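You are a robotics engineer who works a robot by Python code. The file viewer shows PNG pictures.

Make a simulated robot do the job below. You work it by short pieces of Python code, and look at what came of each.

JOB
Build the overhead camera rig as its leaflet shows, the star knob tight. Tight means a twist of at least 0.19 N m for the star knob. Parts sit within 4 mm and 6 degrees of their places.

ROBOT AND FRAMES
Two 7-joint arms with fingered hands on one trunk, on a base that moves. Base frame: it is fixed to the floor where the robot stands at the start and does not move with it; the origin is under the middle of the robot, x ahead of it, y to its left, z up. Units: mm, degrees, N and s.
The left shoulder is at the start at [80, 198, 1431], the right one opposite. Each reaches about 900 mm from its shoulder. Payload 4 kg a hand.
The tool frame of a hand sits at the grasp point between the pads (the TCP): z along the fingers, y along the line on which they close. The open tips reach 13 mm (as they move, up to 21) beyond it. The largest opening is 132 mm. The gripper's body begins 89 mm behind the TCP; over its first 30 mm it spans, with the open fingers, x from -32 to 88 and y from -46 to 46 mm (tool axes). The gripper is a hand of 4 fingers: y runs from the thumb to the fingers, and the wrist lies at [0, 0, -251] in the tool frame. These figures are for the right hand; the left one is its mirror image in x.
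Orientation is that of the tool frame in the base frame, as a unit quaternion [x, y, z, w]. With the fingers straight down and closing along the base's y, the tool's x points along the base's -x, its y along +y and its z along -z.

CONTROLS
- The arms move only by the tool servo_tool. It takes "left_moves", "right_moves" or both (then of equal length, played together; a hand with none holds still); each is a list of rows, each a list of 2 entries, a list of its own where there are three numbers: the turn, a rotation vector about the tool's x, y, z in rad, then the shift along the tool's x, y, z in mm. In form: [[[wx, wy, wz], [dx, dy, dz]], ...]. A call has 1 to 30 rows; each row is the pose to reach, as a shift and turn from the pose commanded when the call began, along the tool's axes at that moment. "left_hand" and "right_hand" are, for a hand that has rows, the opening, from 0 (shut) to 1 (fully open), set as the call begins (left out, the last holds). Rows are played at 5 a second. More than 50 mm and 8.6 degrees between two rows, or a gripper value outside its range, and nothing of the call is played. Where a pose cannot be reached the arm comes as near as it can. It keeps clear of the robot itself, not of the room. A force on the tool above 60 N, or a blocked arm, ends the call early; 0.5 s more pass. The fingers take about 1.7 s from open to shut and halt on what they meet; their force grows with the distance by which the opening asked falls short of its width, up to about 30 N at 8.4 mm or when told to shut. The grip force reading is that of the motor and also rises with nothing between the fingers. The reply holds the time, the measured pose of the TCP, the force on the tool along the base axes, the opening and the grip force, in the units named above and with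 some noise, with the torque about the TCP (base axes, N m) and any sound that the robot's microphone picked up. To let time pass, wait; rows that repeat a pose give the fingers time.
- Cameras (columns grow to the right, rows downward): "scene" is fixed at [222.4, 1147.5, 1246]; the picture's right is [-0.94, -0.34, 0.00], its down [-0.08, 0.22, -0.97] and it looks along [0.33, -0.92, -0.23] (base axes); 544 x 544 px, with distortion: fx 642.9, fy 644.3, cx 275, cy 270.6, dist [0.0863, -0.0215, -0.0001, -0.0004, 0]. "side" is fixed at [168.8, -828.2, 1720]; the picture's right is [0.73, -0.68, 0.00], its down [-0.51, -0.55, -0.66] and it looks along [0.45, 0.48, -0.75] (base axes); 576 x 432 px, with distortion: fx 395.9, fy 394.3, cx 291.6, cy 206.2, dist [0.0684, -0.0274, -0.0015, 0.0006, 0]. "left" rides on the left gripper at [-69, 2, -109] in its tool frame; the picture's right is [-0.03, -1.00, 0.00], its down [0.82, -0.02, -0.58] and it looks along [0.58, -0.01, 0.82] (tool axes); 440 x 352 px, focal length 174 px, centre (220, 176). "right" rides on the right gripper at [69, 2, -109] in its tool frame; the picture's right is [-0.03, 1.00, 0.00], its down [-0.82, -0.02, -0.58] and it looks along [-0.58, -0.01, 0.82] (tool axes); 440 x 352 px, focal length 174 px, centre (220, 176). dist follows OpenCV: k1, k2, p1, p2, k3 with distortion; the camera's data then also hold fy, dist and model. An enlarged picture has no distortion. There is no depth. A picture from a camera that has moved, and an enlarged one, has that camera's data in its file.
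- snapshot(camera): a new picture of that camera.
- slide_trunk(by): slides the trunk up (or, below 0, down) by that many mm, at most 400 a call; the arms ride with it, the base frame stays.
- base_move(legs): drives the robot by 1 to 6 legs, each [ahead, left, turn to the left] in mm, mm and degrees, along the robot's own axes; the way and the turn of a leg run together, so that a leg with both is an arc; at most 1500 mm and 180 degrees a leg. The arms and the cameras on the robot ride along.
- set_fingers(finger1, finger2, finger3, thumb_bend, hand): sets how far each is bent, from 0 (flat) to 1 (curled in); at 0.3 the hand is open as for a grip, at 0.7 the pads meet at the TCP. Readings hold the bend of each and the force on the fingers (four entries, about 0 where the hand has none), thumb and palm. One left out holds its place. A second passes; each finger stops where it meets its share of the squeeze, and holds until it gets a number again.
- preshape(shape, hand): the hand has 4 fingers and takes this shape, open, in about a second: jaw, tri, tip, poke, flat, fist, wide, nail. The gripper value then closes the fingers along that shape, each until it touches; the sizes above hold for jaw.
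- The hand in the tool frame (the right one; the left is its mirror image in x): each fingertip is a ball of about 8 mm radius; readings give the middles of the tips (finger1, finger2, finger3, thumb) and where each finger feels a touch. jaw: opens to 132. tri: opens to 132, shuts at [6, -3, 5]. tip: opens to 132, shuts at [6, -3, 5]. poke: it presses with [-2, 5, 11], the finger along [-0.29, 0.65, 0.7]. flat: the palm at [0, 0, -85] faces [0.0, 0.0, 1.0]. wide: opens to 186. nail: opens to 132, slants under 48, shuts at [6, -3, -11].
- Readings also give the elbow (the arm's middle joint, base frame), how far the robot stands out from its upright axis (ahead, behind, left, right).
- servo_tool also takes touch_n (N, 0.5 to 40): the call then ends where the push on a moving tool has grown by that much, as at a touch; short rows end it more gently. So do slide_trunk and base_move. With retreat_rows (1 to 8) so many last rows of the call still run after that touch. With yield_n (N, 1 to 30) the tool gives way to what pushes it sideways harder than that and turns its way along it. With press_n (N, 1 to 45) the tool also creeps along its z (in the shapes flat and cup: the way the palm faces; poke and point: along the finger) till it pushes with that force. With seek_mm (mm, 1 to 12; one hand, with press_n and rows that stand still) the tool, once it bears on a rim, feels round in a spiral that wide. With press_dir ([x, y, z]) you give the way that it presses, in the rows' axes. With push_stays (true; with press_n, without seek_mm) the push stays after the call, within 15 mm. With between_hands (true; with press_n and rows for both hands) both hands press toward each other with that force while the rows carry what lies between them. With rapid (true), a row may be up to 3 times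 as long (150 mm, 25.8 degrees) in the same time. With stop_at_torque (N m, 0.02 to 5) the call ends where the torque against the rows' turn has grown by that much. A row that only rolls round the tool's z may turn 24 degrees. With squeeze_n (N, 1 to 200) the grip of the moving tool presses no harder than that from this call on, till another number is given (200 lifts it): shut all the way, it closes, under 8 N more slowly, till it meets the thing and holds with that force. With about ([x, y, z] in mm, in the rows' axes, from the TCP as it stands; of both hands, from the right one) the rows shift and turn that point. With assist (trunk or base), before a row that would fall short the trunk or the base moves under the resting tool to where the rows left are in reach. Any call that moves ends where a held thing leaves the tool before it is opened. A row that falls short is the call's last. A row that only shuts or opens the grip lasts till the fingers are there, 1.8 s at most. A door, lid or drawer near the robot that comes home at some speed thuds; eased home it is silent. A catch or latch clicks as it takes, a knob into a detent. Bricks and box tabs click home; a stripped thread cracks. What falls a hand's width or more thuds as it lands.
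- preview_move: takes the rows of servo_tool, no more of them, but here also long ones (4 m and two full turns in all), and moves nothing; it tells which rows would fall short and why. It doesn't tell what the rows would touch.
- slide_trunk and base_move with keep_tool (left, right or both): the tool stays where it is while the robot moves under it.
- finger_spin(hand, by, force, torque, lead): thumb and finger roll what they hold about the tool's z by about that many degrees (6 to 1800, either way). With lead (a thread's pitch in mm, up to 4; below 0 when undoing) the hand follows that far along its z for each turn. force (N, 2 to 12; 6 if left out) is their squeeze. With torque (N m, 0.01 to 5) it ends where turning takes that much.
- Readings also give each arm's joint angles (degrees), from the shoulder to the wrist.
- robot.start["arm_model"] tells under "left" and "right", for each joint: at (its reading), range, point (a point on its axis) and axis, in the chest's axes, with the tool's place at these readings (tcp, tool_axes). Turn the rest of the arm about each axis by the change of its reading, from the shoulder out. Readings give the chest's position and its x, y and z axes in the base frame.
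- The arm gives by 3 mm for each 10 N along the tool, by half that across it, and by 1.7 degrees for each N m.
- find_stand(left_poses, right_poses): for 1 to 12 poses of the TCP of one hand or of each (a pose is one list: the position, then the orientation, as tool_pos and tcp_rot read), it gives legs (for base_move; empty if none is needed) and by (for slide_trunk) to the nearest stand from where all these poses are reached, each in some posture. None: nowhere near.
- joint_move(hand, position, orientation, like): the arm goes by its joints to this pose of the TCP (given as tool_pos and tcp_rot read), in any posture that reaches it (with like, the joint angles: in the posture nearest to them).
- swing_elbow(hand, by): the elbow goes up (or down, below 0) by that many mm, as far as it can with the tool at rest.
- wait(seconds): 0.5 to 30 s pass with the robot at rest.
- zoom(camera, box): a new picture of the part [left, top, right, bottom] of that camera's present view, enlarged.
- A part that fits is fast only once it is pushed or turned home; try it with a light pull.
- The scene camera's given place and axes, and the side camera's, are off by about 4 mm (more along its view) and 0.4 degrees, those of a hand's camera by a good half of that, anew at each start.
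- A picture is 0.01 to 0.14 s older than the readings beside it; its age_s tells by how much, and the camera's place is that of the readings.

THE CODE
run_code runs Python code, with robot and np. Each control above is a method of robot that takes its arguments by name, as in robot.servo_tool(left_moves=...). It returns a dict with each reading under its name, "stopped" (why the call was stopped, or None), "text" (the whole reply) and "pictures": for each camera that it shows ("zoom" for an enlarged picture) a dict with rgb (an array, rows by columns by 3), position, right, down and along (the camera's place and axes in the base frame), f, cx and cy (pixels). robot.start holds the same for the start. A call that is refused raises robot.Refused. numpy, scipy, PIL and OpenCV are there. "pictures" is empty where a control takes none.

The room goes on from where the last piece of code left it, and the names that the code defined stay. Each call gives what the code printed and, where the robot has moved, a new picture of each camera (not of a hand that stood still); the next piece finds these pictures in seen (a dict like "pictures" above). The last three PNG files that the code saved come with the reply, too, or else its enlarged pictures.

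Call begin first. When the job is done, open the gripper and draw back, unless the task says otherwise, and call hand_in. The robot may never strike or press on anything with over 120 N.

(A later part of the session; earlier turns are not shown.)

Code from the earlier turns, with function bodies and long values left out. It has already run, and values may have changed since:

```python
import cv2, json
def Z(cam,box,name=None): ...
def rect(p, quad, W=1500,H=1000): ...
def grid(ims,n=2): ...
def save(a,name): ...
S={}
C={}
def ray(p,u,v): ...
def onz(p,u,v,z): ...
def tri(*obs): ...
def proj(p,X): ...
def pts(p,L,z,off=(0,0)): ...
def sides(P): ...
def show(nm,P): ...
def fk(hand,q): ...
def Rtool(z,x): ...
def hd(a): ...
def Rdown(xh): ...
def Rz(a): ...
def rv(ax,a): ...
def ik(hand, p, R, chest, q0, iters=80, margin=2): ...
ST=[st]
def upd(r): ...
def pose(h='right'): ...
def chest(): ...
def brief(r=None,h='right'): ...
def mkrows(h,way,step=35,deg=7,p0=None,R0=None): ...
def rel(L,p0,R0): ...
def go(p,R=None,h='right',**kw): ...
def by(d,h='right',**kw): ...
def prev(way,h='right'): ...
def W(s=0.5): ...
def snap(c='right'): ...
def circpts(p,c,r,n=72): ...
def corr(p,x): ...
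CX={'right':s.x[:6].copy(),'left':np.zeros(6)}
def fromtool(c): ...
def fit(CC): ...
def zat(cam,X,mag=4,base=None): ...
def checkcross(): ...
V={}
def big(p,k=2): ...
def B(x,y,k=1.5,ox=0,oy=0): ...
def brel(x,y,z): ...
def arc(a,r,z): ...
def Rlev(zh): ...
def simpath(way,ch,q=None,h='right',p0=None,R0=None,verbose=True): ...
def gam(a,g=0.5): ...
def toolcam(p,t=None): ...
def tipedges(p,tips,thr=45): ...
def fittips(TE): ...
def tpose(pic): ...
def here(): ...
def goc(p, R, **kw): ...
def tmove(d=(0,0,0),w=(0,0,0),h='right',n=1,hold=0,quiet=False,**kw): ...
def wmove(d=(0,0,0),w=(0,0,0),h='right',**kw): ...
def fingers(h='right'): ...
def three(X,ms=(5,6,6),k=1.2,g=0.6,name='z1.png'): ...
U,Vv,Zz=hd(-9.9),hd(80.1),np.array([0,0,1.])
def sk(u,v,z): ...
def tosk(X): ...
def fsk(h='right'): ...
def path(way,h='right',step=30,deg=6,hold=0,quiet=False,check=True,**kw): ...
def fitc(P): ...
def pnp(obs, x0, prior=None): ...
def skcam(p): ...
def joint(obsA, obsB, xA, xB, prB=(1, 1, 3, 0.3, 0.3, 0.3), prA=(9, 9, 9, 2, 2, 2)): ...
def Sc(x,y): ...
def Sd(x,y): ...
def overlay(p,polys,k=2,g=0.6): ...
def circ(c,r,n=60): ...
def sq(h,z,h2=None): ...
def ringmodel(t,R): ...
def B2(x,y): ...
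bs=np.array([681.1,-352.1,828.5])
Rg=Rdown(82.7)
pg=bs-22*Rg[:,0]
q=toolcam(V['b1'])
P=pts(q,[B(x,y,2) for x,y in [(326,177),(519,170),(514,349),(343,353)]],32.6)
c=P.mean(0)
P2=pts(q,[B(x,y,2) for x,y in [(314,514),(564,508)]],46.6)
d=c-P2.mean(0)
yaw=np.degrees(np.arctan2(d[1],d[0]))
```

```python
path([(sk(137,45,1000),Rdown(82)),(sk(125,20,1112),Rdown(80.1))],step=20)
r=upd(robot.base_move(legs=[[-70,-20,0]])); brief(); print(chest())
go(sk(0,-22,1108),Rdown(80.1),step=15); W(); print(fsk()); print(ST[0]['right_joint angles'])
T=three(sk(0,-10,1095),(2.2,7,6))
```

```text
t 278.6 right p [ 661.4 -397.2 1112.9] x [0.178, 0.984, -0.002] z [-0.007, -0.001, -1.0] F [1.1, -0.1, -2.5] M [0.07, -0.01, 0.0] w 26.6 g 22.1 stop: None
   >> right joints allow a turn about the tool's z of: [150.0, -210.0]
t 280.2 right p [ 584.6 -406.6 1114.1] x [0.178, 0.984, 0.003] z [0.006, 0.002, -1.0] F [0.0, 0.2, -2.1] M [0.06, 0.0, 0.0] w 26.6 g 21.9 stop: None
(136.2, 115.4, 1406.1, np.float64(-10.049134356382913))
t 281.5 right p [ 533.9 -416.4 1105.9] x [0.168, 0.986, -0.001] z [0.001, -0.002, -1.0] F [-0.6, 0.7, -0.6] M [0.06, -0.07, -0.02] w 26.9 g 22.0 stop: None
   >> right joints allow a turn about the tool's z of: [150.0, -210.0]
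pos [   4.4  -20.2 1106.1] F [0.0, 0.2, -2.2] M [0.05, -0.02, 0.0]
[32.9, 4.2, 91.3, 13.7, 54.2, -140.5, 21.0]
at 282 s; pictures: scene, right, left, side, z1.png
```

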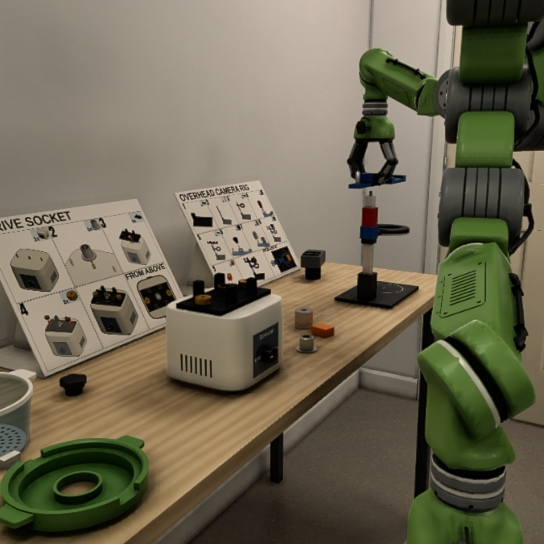

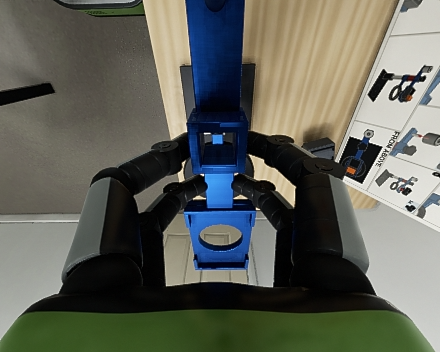

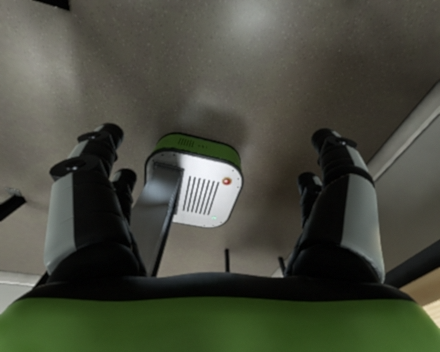

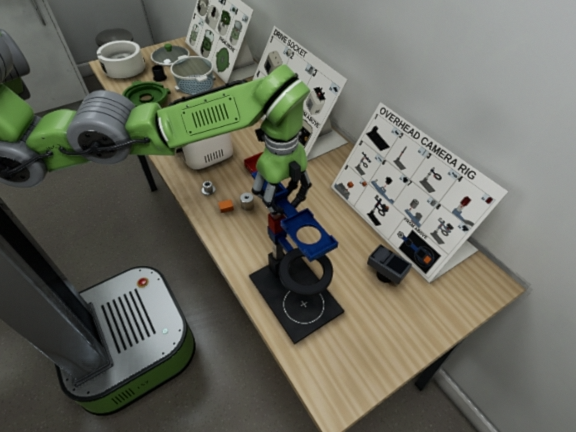

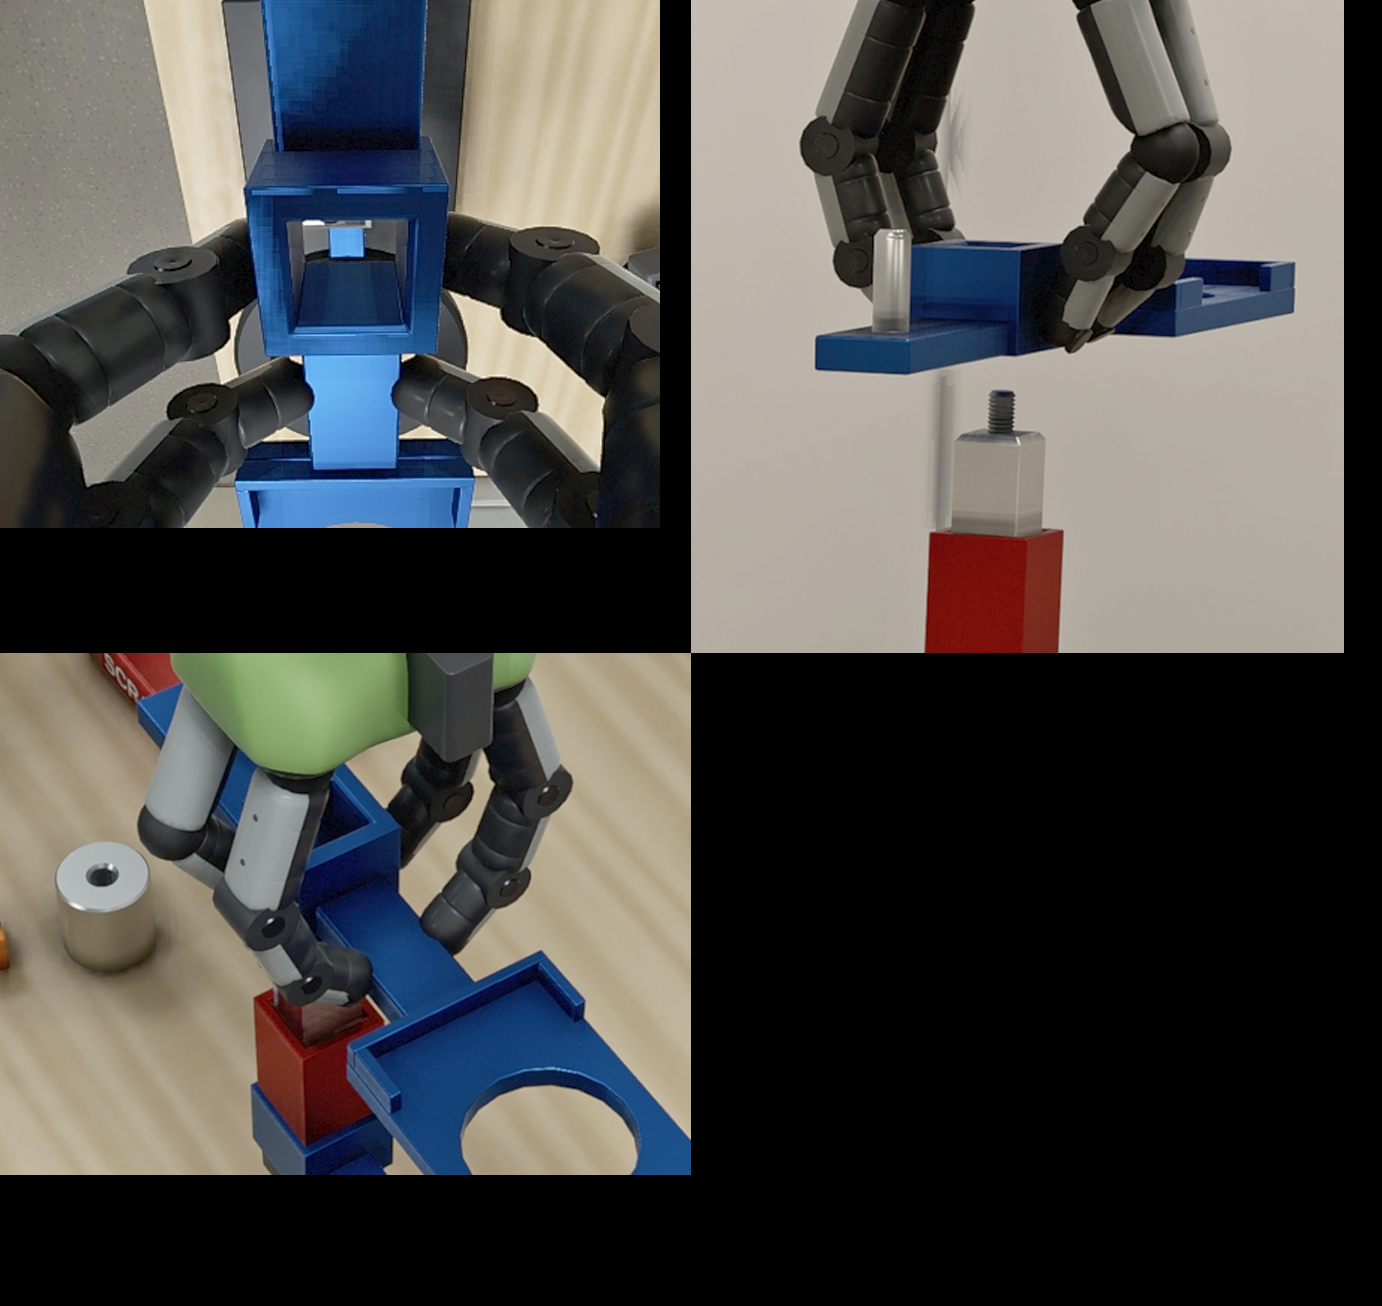

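```python
h_=16.8;H_=28.3;w_=32.2
oA=[(T[1],Sc(1021,250),(-h_,h_,H_)),(T[1],Sc(1016,356),(-h_,h_,0)),(T[1],Sc(1176,286),(-w_,-68,14.3)),(T[1],Sc(1174,336),(-w_,-68,0)),(T[1],Sc(1295,262),(-w_,-172,14.3)),(T[1],Sc(1294,313),(-w_,-172,0)),
(T[2],Sd(399,826),(h_,-h_,H_)),(T[2],Sd(542,951),(w_,-68,14.3)),(T[2],Sd(347,1043),(-w_,-68,14.3)),
(T[0],B(245,186),(-h_,h_,H_)),(T[0],B(448,183),(h_,h_,H_)),(T[0],B(437,355),(h_,-h_,H_)),(T[0],B(266,355),(-h_,-h_,H_)),(T[0],B(236,480),(-w_,-68,14.3)),(T[0],B(473,478),(w_,-68,14.3))]
g_=9.8;s_=14.75;zz=-27.5
oB=[(T[1],Sc(955,441),(g_,g_,0)),(T[1],Sc(1018,446),(-g_,g_,0)),(T[1],Sc(1045,439),(-g_,-g_,0)),(T[1],Sc(931,531),(s_,s_,zz)),(T[1],Sc(1027,538),(-s_,s_,zz)),(T[1],Sc(1063,531),(-s_,-s_,zz)),(T[2],Sd(254,998),(-s_,s_,zz)),(T[2],Sd(302,1051),(-s_,-s_,zz))]
x=joint(oA,oB,[0,0,1091,0,0,0],[-0.2,0.5,1064,0,0,0],prB=(3,3,3,.3,.3,.3))
```

```text
A [4.86, 2.61, 1093.52, 0.75, -0.91, -0.88] 
B [-0.61, 0.14, 1066.82, 0.05, -0.32, 0.16] 
cam [-0.79, -1.16, -1.39, 0.01, -0.02, 0.17] rms 2.25
A-B [5.46, 2.47, 26.71, 0.7, -0.59, -1.03] sd [0.21, 0.32, 0.2, 0.27, 0.37, 0.27]
at 282 s; pictures: none, as the robot has not moved
```

```python
wmove(-5.1*U-2.1*Vv,[0,0,0.5],n=2,hold=1,quiet=True); W(); print(fsk())
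wmove([0,0,-19],n=5,touch_n=3,quiet=True); W(); print(fsk())
T=three(sk(0,-10,1075),(2.2,7,6))
```

```text
pos [  -3.   -22.3 1106. ] F [0.2, 0.4, -2.0] M [0.06, 0.02, -0.04]
pos [  -2.6  -22.  1086.7] F [-0.1, 0.1, -2.0] M [0.08, 0.01, 0.02]
at 286 s; pictures: scene, right, side, z1.png
```

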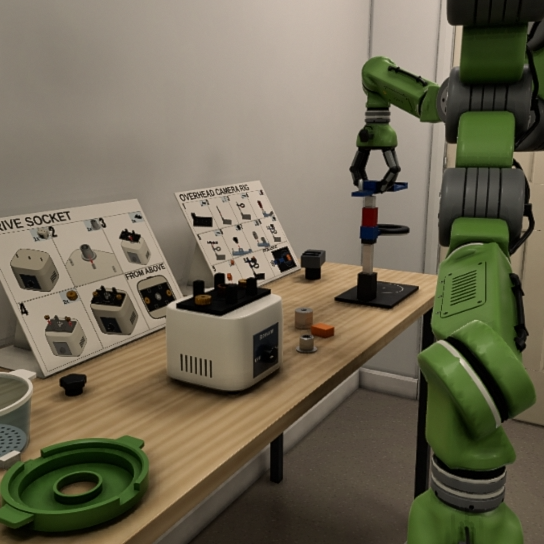

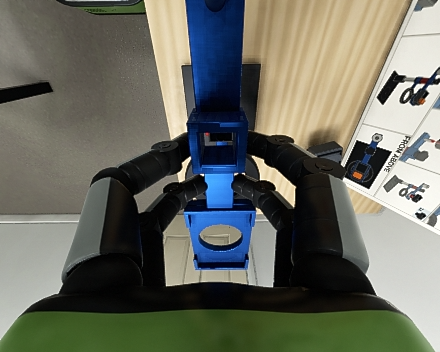

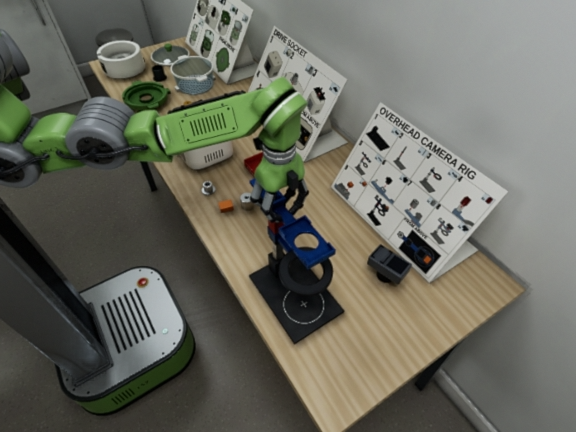

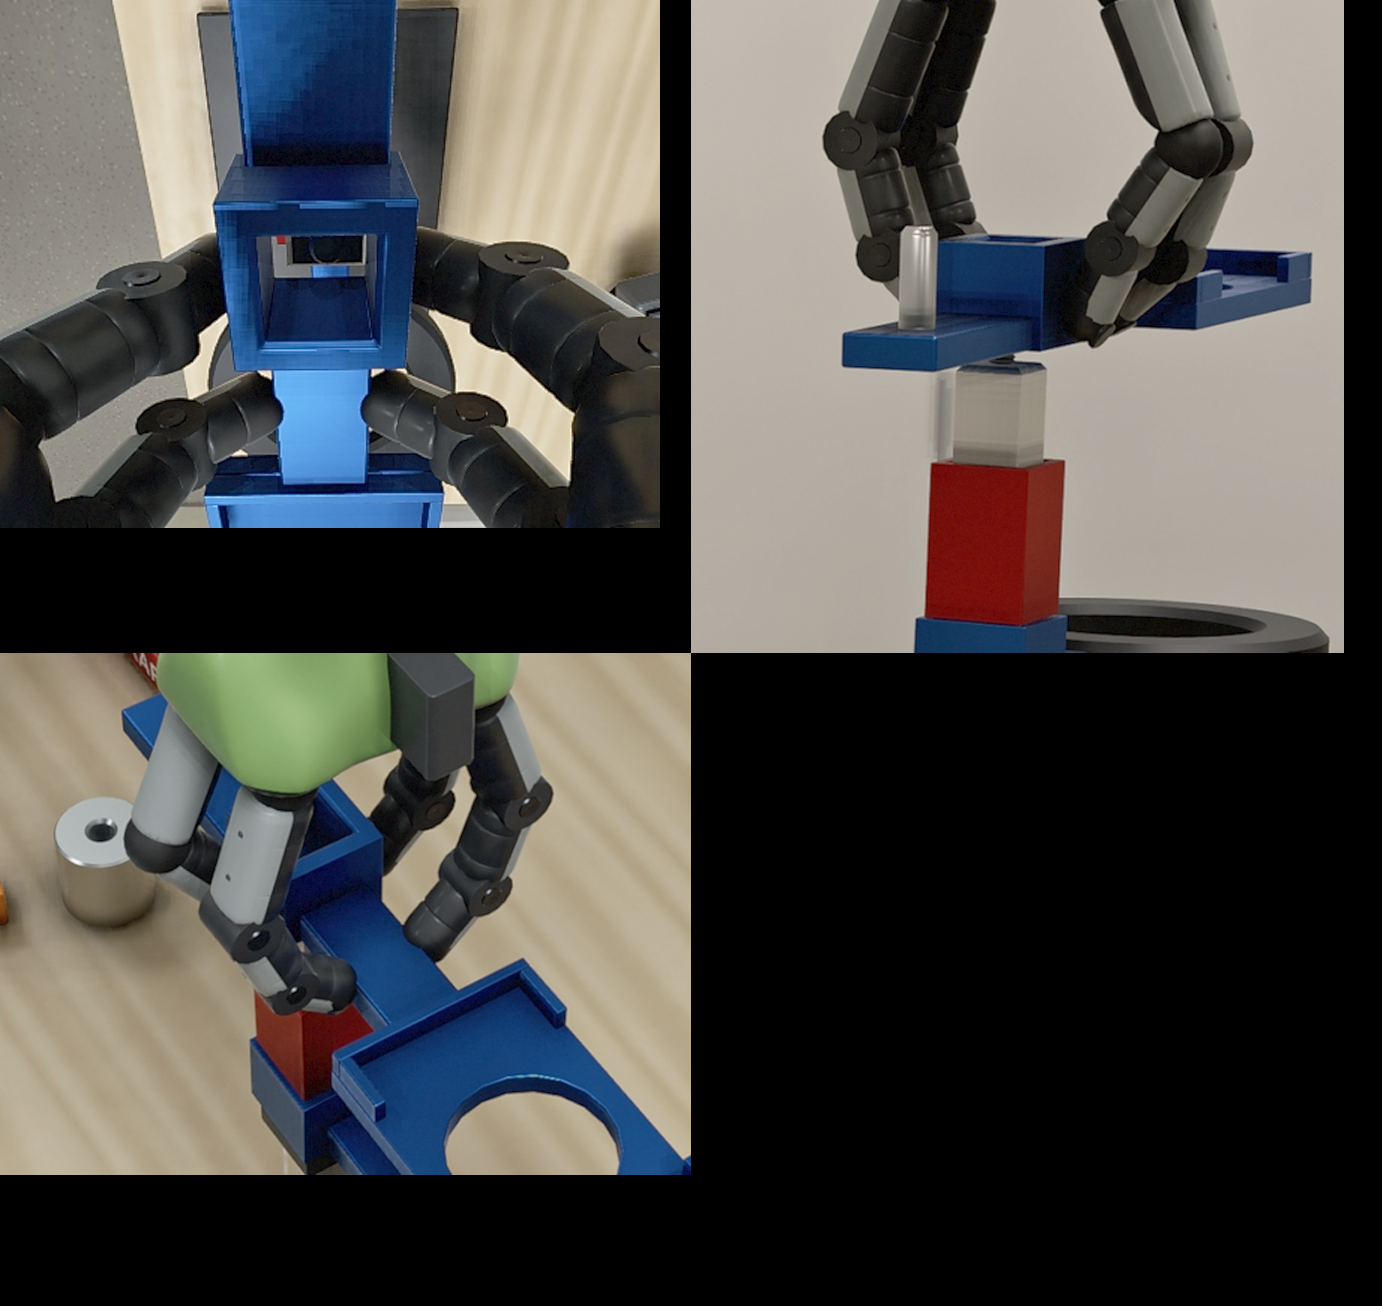

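```python
def nudge(tu,tv,tol=0.5,n=4):
    for i in range(n):
        p=tosk(pose()[0]); e=np.array([tu-p[0],tv-p[1]])
        if np.abs(e).max()<tol: break
        wmove(0.7*(e[0]*U+e[1]*Vv),hold=2,quiet=True); print(' nudge',fsk())
nudge(-0.7,-22.2)
for d in (9,8,10,8,6):
    r=wmove([0,0,-d],n=6,touch_n=4,quiet=True); W(); print(fsk())
    if r['stopped']: break
T=three(sk(0,-10,1055),(2.2,6,5))
```

```text
nudge pos [  -1.5  -23.4 1088.5] F [-0.4, -0.2, -2.0] M [0.04, 0.01, -0.02]
 nudge pos [  -0.8  -23.  1086.7] F [-0.4, -0.1, -2.3] M [0.05, -0.01, 0.01]
 nudge pos [  -0.4  -22.  1088.2] F [-0.1, 0.2, -2.3] M [0.06, -0.03, 0.01]
pos [  -0.9  -21.7 1078.4] F [0.1, -0.8, -1.0] M [0.03, -0.02, -0.03]
pos [  -0.3  -22.2 1070.4] F [-0.1, -0.6, -2.2] M [0.05, -0.0, 0.04]
pos [  -1.2  -21.6 1061.6] F [0.0, -0.6, -1.6] M [0.07, 0.0, 0.02]
pos [  -0.4  -22.8 1053.1] F [0.2, -0.7, -0.6] M [0.06, -0.04, -0.02]
t 297.7 right p [ 528.6 -416.2 1052.7] x [0.158, 0.987, 0.004] z [-0.004, 0.005, -1.0] F [-0.2, -0.4, -0.7] M [0.03, 0.02, 0.0] w 27.0 g 22.0 stop: stopped in row 5 (right hand): the force on the tool changed by as much as was asked; the commanded pose now lies on the row's line, as far along as the tool got
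   >> right joints allow a turn about the tool's z of: [160.0, -210.0]
   >> stopped in row 5 (right hand): the force on the tool changed by as much as was asked; the commanded pose now lies on the row's line, as far along as the tool got
pos [  -1.7  -21.1 1052.7] F [-0.0, -1.0, 0.6] M [0.08, -0.05, 0.01]
at 298 s; pictures: scene, right, side, z1.png
```

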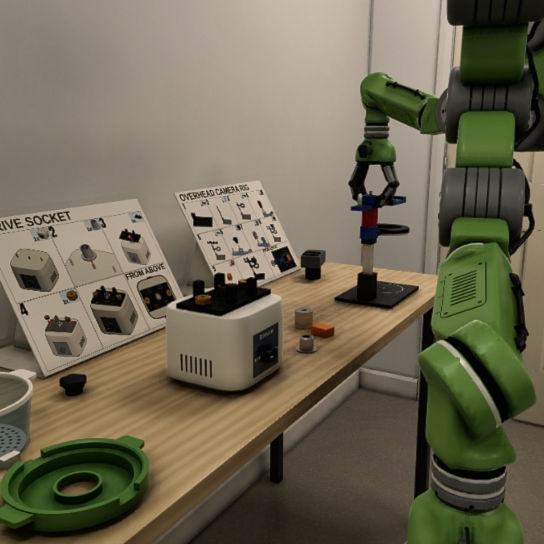

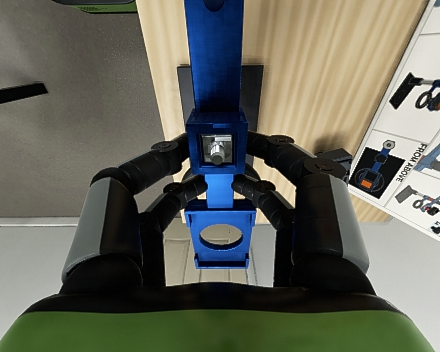

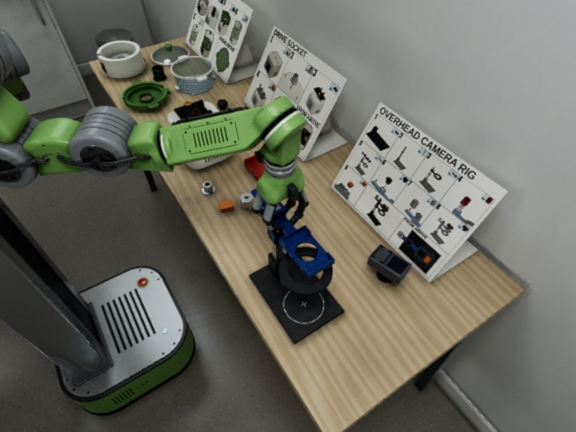

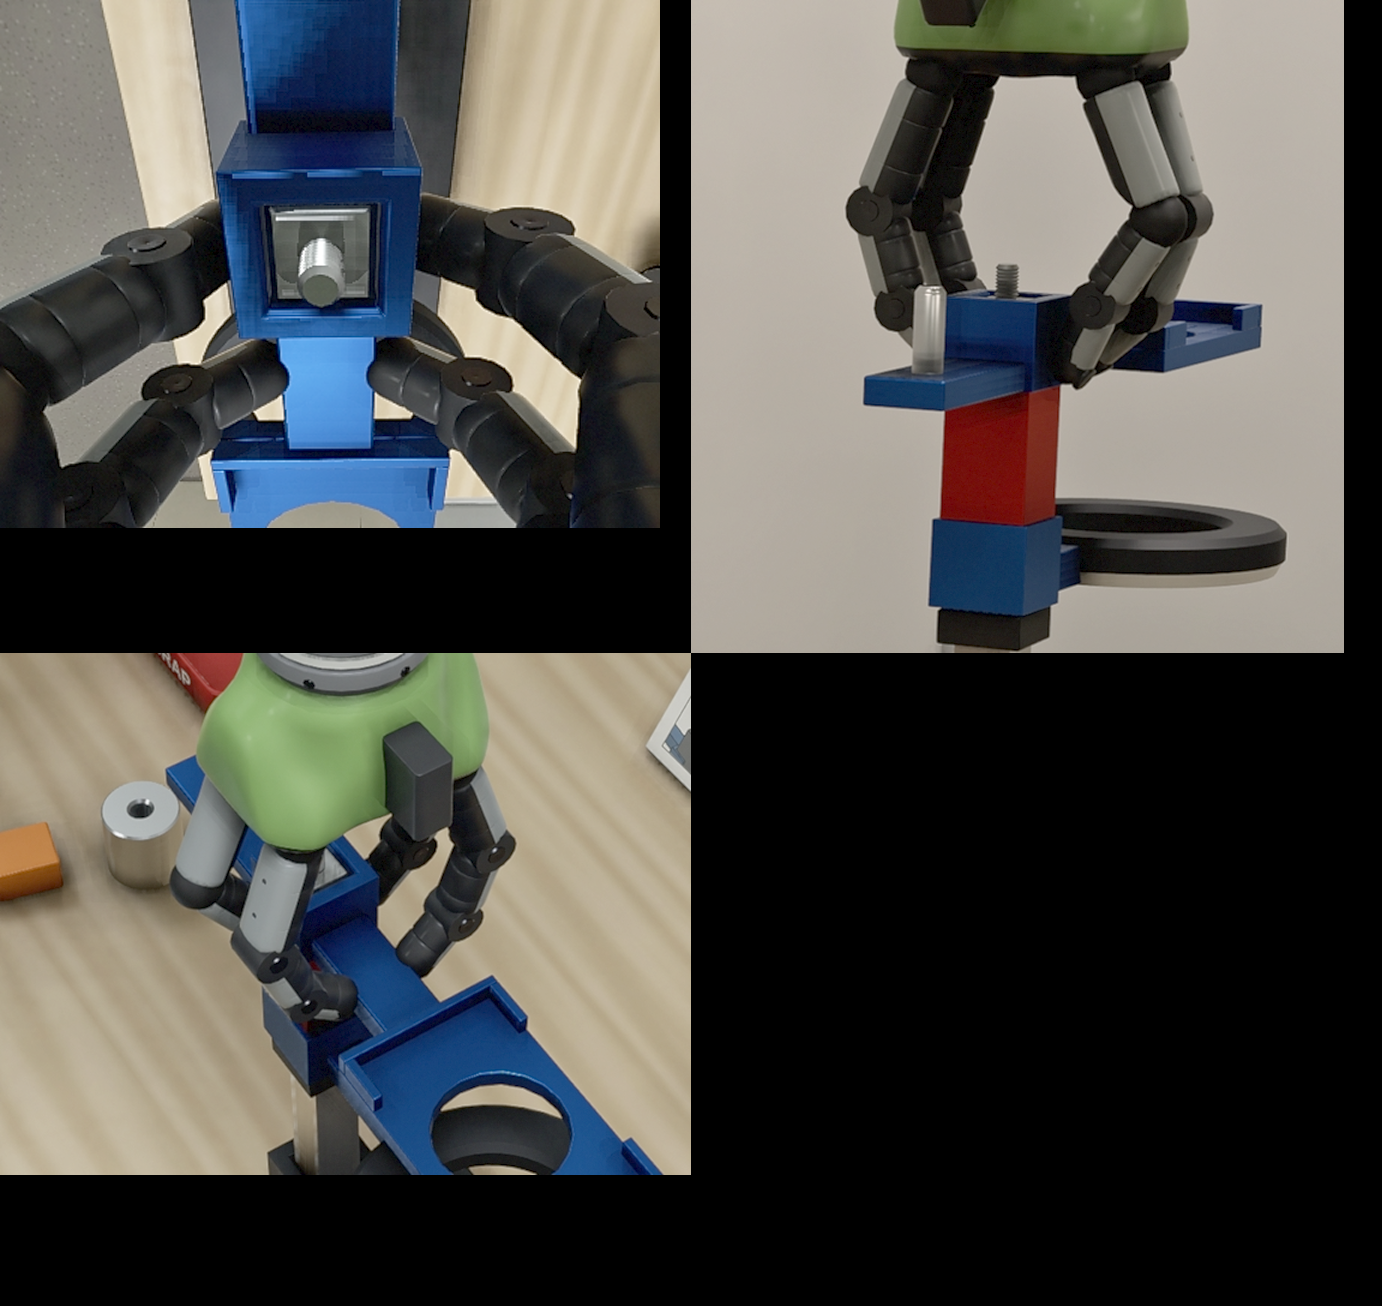

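```python
tmove(hold=3,right_hand=0.4,quiet=True); print(fsk())
wmove([0,0,75],n=8,touch_n=3)
go(sk(30,110,1140),Rdown(120))
T=[zat('scene',sk(0,-40,1000),4),zat('side',sk(0,-40,1000),3.5)]; save(gam(grid([t['rgb'] for t in T]),0.7),'z1.png')
K1=zat('scene',[800,250,880],2); K2=zat('side',[800,250,880],3)
save(gam(grid([big(K1,1.2),big(K2,1.2)]),0.7),'z2.png')
print(tri((corr(S['knob'],CX['side']),273,112),(corr(C['knob'],CX['scene']),276,240)))
```

```text
pos [  -0.9  -20.9 1051.7] F [-0.1, -0.3, 0.2] M [0.03, -0.0, -0.03]
t 304.3 right p [ 529.9 -417.4 1125.8] x [0.158, 0.987, -0.0] z [-0.006, 0.0, -1.0] F [-0.3, -0.2, 0.9] M [-0.03, 0.01, 0.0] w 52.8 g 0.2 stop: None
   >> right joints allow a turn about the tool's z of: [150.0, -210.0]
t 306.3 right p [ 582.2 -292.7 1141.8] x [-0.496, 0.868, -0.005] z [-0.001, -0.006, -1.0] F [0.1, 0.1, 0.0] M [0.02, 0.0, -0.01] w 52.8 g 0.0 stop: None
   >> right joints allow a turn about the tool's z of: [150.0, -190.0]
(array([879.3, 312. , 827. ]), array([3., 3.]))
at 306 s; pictures: scene, right, side, z1.png, z2.png
```

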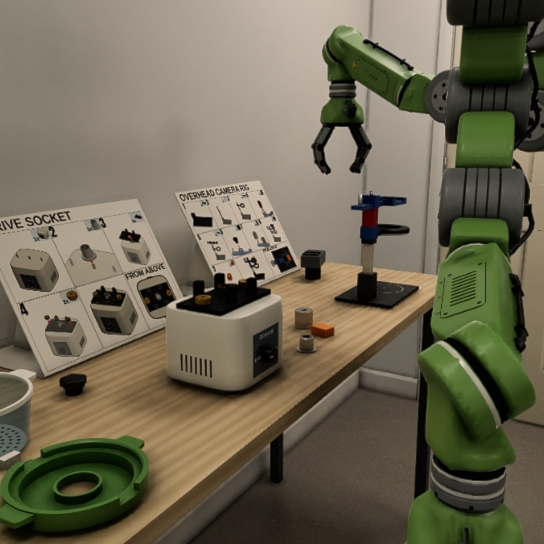

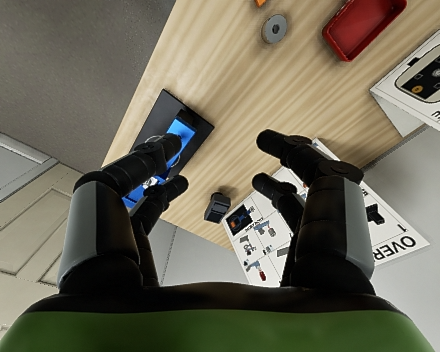

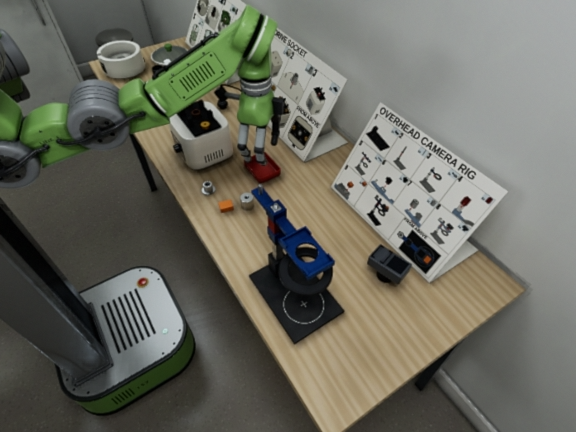

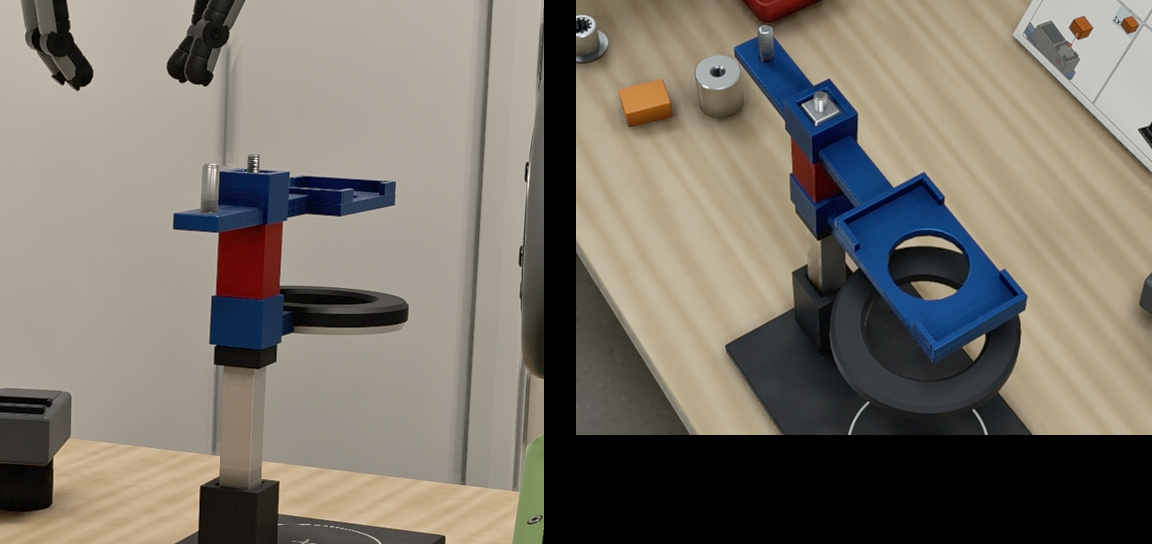

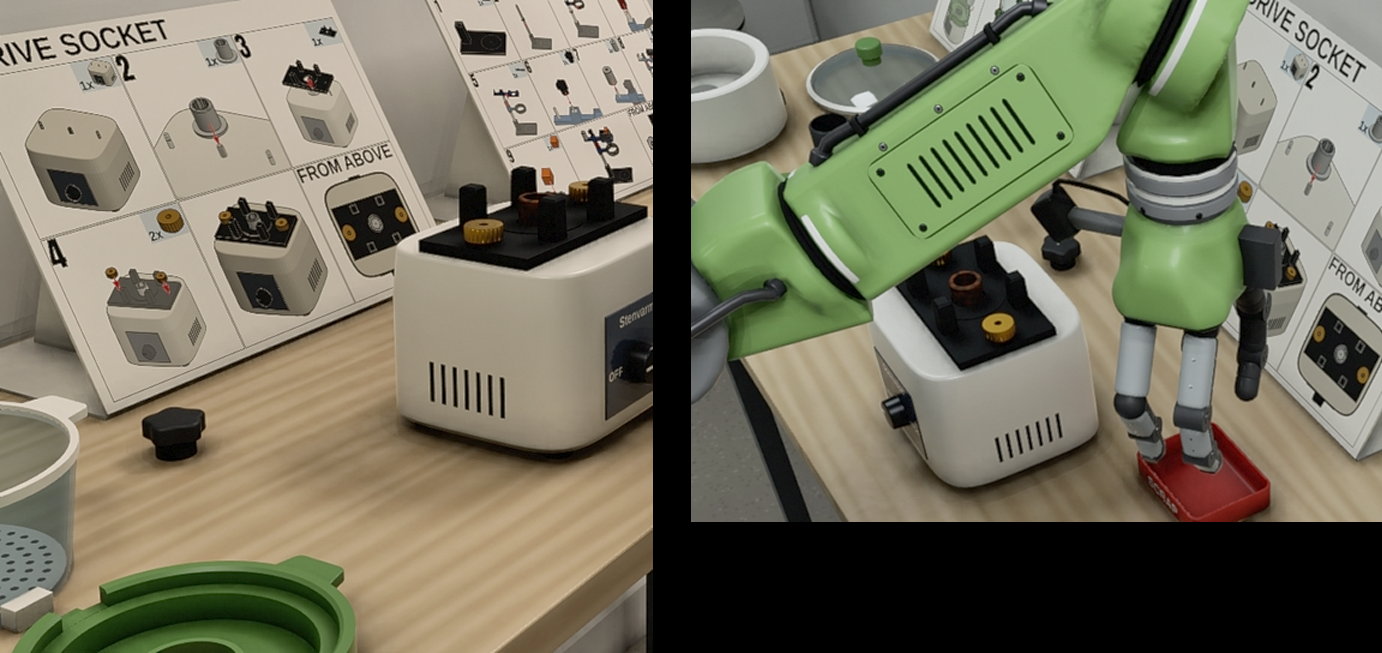

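```python
r=upd(robot.base_move(legs=[[113,360,0]])); brief(); print(chest())
knob=np.array([879,312,828.])
path([([800,250,1120],Rdown(170)),([850,315,960],Rdown(170))],right_hand=0.6); W(); print(ST[0]['right_elbow'])
V['k1']=zat('right',knob,5); V['k2']=zat('scene',knob,7)
save(gam(grid([big(V['k1'],1.5),big(V['k2'],1.2)]),0.5),'z1.png')
```

```text
t 309.4 right p [ 758.3   46.9 1143. ] x [-0.496, 0.868, -0.003] z [0.001, -0.003, -1.0] F [0.0, 0.4, 0.3] M [-0.02, 0.03, 0.01] w 52.8 g 0.1 stop: None
(317.4, 456.0, 1406.9, np.float64(-9.968150966653425))
Traceback (most recent call last):
  File "code76", line 4, in <module>
    path([([800,250,1120],Rdown(170)),([850,315,960],Rdown(170))],right_hand=0.6); W(); print(ST[0]['right_elbow'])
    ~~~~^^^^^^^^^^^^^^^^^^^^^^^^^^^^^^^^^^^^^^^^^^^^^^^^^^^^^^^^^^^^^^^^^^^^^^^^^
  File "code41", line 7, in path
    if 'every row is in reach' not in t: raise RuntimeError(t)
                                         ^^^^^^^^^^^^^^^^^^^^^
RuntimeError: right hand would fall short: row 1 (row 1: joint 3, 6 at its end (1 is at the shoulder); short by 35.0 mm and 8.0 degrees; another posture of the arm reaches the last pose; with assist the robot looks for a place from which the rows are in reach)
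right fingertips at the last pose, as now bent (base frame): [[839.0, 352.0, 953.0], [874.0, 345.0, 954.0], [862.0, 278.0, 954.0], [827.0, 284.0, 954.0]]
at 309 s; pictures: scene, right, left, side
```

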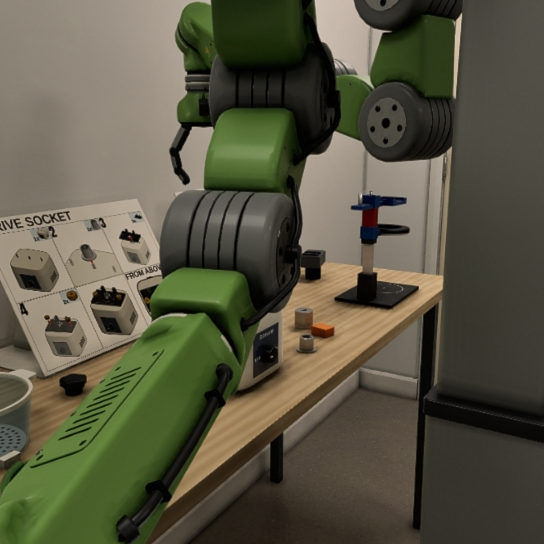

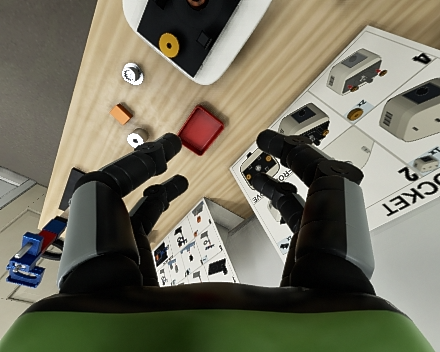

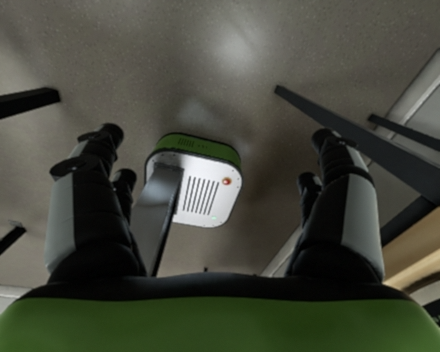

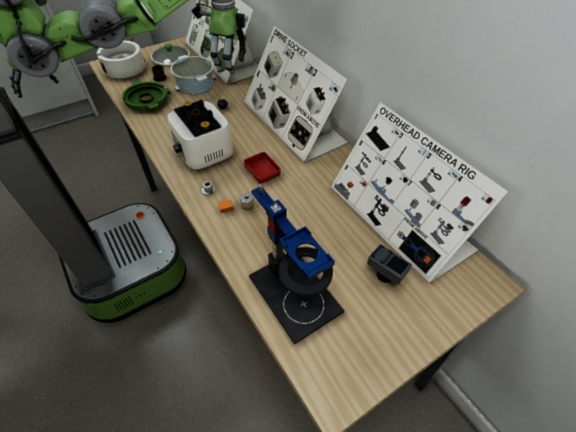

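```python
print(ST[0]['right_joint angles'])
path([([810,120,1090],Rdown(130)),([840,290,1050],Rdown(160)),([850,315,950],Rdown(170))],right_hand=0.6); W(); print(ST[0]['right_elbow'])
V['k1']=zat('right',knob,5); V['k2']=zat('scene',knob,7)
save(gam(grid([big(V['k1'],1.5),big(V['k2'],1.2)]),0.5),'z1.png')
```

```text
[16.7, -3.0, 96.2, 24.1, 71.3, -160.8, 15.0]
t 313.3 right p [851.2 314.8 950.4] x [-0.984, 0.177, 0.002] z [-0.002, 0.0, -1.0] F [0.0, 0.0, -1.9] M [0.03, -0.02, 0.0] w 78.1 g 0.0 stop: None
   >> right joints allow a turn about the tool's z of: [210.0, -150.0]
[544.4, 271.5, 1188.9]
at 314 s; pictures: scene, right, side, z1.png
```

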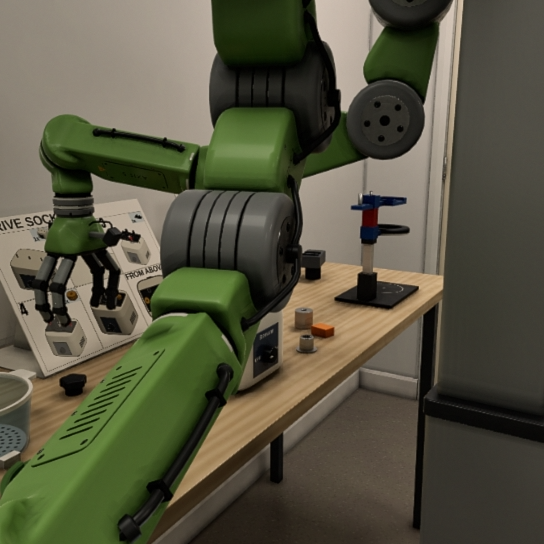

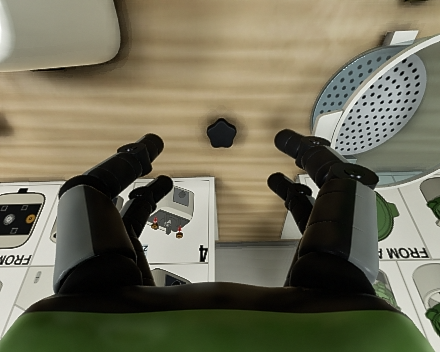

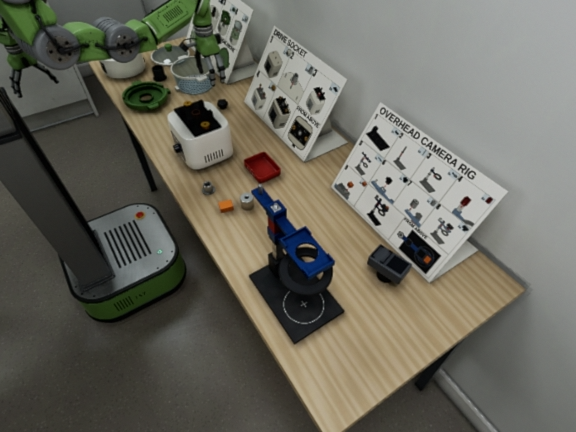

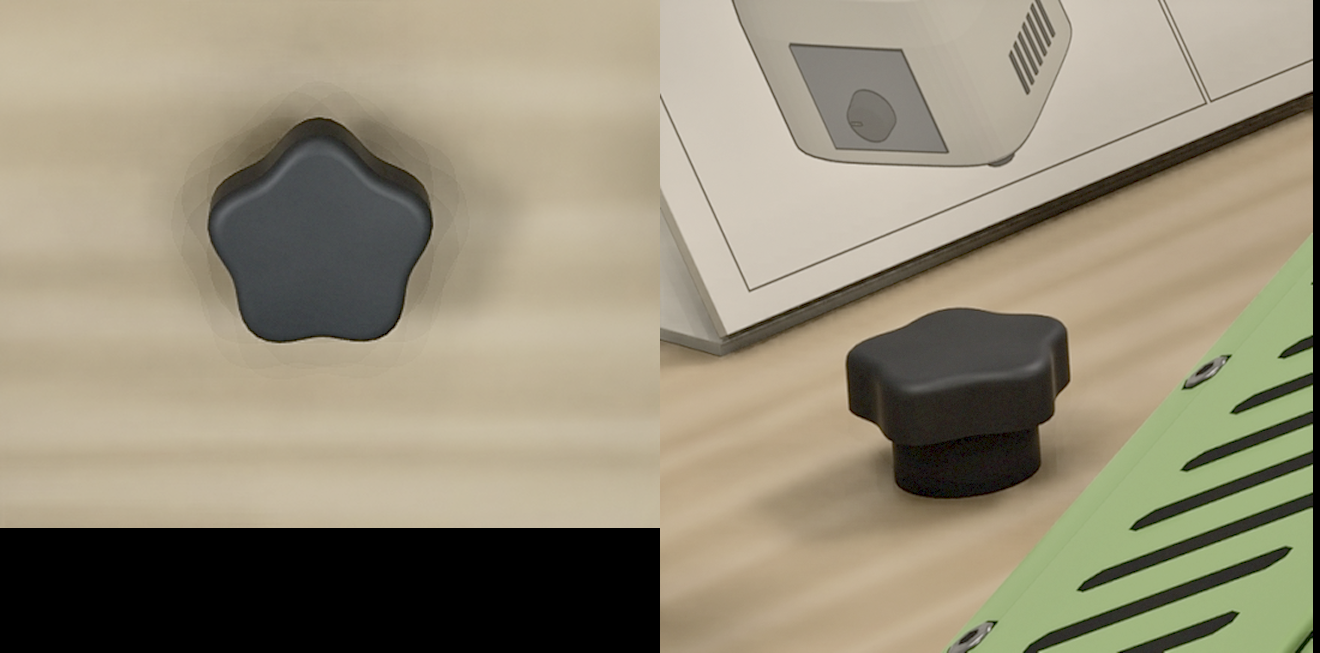

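```python
print(tri((V['k1'],*B(320,245)),(V['k2'],*B(958,350,1.2,660))), onz(V['k2'],*B(968,472,1.2,660),800))
def star(p,z,thr=70,c0=None):
    # outline of the dark knob mapped to plane z
    g=p['rgb'].astype(float).mean(2); m=(g<thr).astype(np.uint8)
    n,lab,stt,cen=cv2.connectedComponentsWithStats(m)
    uv=proj(p,c0); k=lab[int(uv[1]),int(uv[0])]
    cs,_=cv2.findContours((lab==k).astype(np.uint8),cv2.RETR_EXTERNAL,cv2.CHAIN_APPROX_NONE)
    return np.array([onz(p,u,v,z) for u,v in cs[0][:,0]])
lob=[B(*x) for x in [(320,134),(432,222),(388,335),(257,338),(209,228)]]
P=pts(V['k1'],lob,826); print(P, P.mean(0), np.linalg.norm(P-P.mean(0),axis=1), np.degrees(np.arctan2(*(P-P.mean(0))[:,1::-1].T)))
kc=P.mean(0)
go([kc[0],kc[1],862],Rdown(170),step=15,right_hand=0.42); W(); brief(); fingers()
V['k1']=zat('right',kc,3); save(gam(big(V['k1'],2),0.5),'z1.png')
```

```text
(array([876.6, 313.1, 828.1]), array([3.5, 3.5])) [884.1 308.8 800. ]
[[854.  315.4 826. ]
 [874.1 332.5 826. ]
 [895.  320.6 826. ]
 [890.3 295.4 826. ]
 [866.8 291.8 826. ]] [876.  311.1 826. ] [22.5 21.4 21.2 21.2 21.4] [ 169.    95.1   26.5  -47.7 -115.6]
t 315.5 right p [875.9 310.6 860.6] x [-0.986, 0.167, 0.0] z [0.0, 0.002, -1.0] F [0.6, -0.8, -0.3] M [-0.01, -0.04, -0.02] w 56.1 g 0.1 stop: None
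   >> right joints allow a turn about the tool's z of: [220.0, -130.0]
t 316.0 right p [875.6 310.7 860.9] x [-0.986, 0.167, -0.002] z [0.002, 0.002, -1.0] F [0.2, 0.02, -0.04] M [-0.01, 0.0, 0.01] w 56.1 g 0.1 stop: None
tips [[17.8, 35.2, 5.2], [-18.1, 35.7, 4.6], [-18.2, -35.8, 5.3], [18.0, -36.0, 4.9]] ff [0.1, 0.1, 0.0, 0.0, 0.0, 0.0] bend [0.53, 0.53, 0.53, 0.53] w 56.1
at 316 s; pictures: scene, right, side, z1.png
```

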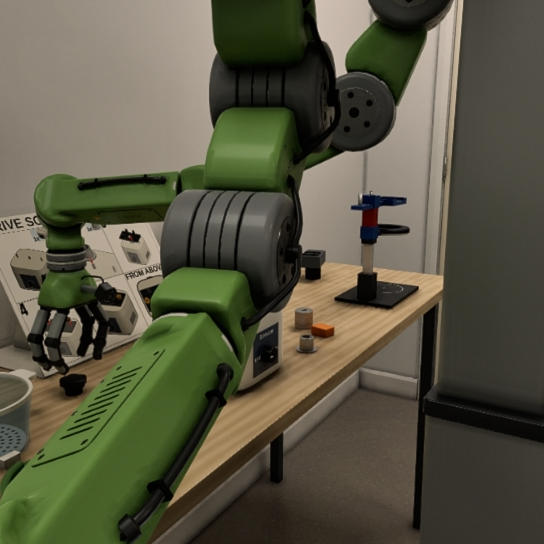

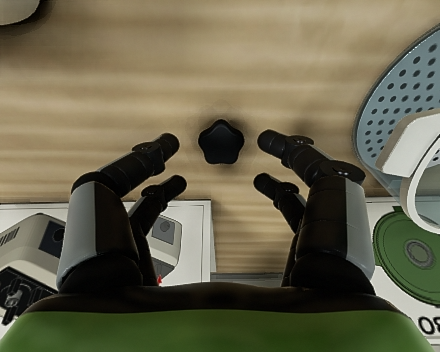

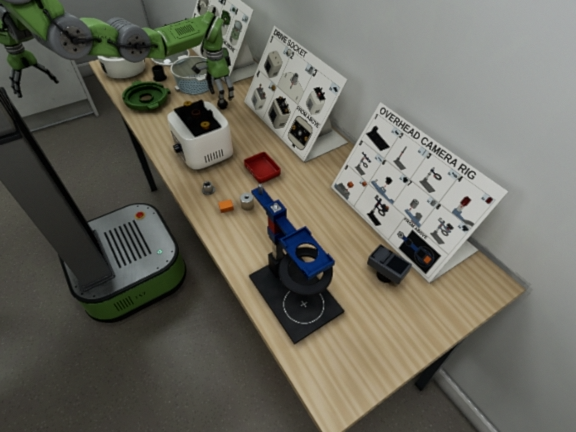

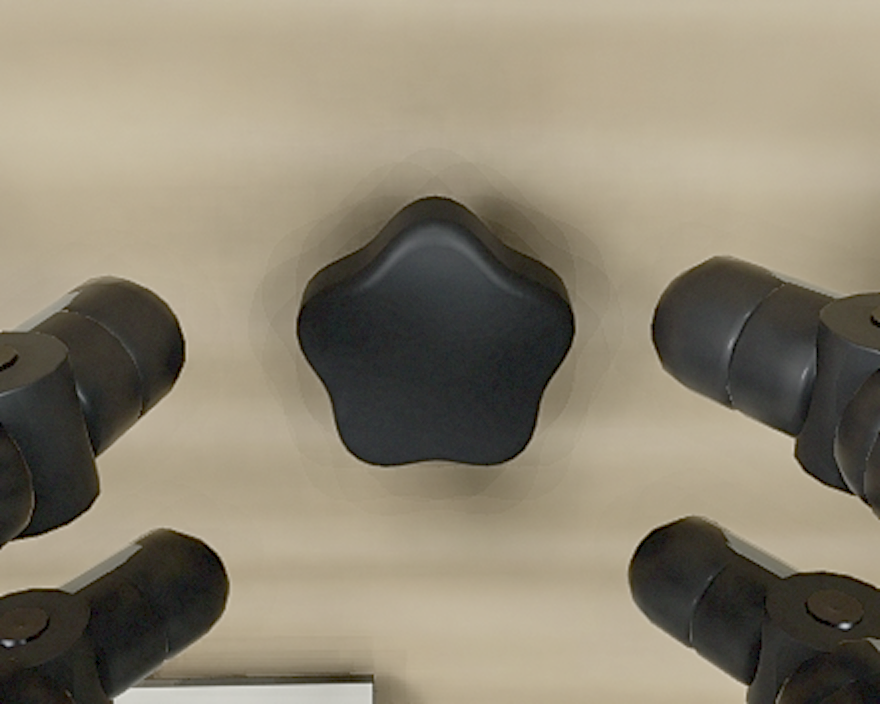

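```python
q=toolcam(V['k1'])
print(pts(q,[B(x,y,2) for x,y in [(297,328),(576,326),(385,466),(497,465),(440,461)]],35),pts(q,[B(436,196,2)],47))
P=pts(q,[B(x,y,2) for x,y in [(297,328),(576,326),(385,466),(497,465)]],35); xt=pts(q,[B(436,196,2)],47)[0,0]
Rk=(xt-P[2:,0].mean())/(1+0.87); cx=xt-Rk; cy=P[:2,1].mean(); print(Rk,cx,cy)
r=tmove([cx+0.5,cy,34],n=8,touch_n=3,quiet=True); W(); print(fsk(),pose()[0])
if not r['stopped']:
    tmove(hold=4,right_hand=0.0,squeeze_n=15,quiet=True); fingers(); print(fsk())
    V['k1']=zat('right',kc,3); V['k2']=zat('scene',knob,7)
    save(gam(grid([big(V['k1'],1.5),big(V['k2'],1.2)]),0.5),'z1.png')
```

```text
[[  6.5 -18.5  35. ]
 [  5.6  22.7  35. ]
 [-17.6  -6.7  35. ]
 [-18.   11.3  35. ]
 [-17.    2.2  35. ]] [[21.6  2.5 47. ]]
21.070588075921005 0.5350796332840027 2.1400015170617888
pos [214.5 756.3 826.8] F [0.5, -0.2, 0.3] M [-0.01, -0.0, -0.02] [875.2 312.5 826.8]
tips [[18.4, 15.4, 5.7], [-17.8, 15.5, 4.9], [-18.2, -17.0, 4.8], [17.9, -14.5, 4.9]] ff [8.6, 8.7, 7.9, 0.0, 7.4, 0.0] bend [0.66, 0.65, 0.65, 0.65] w 17.9
pos [214.4 756.3 826.7] F [0.0, -0.1, 0.2] M [0.03, -0.0, -0.01]
at 321 s; pictures: scene, right, side, z1.png
```

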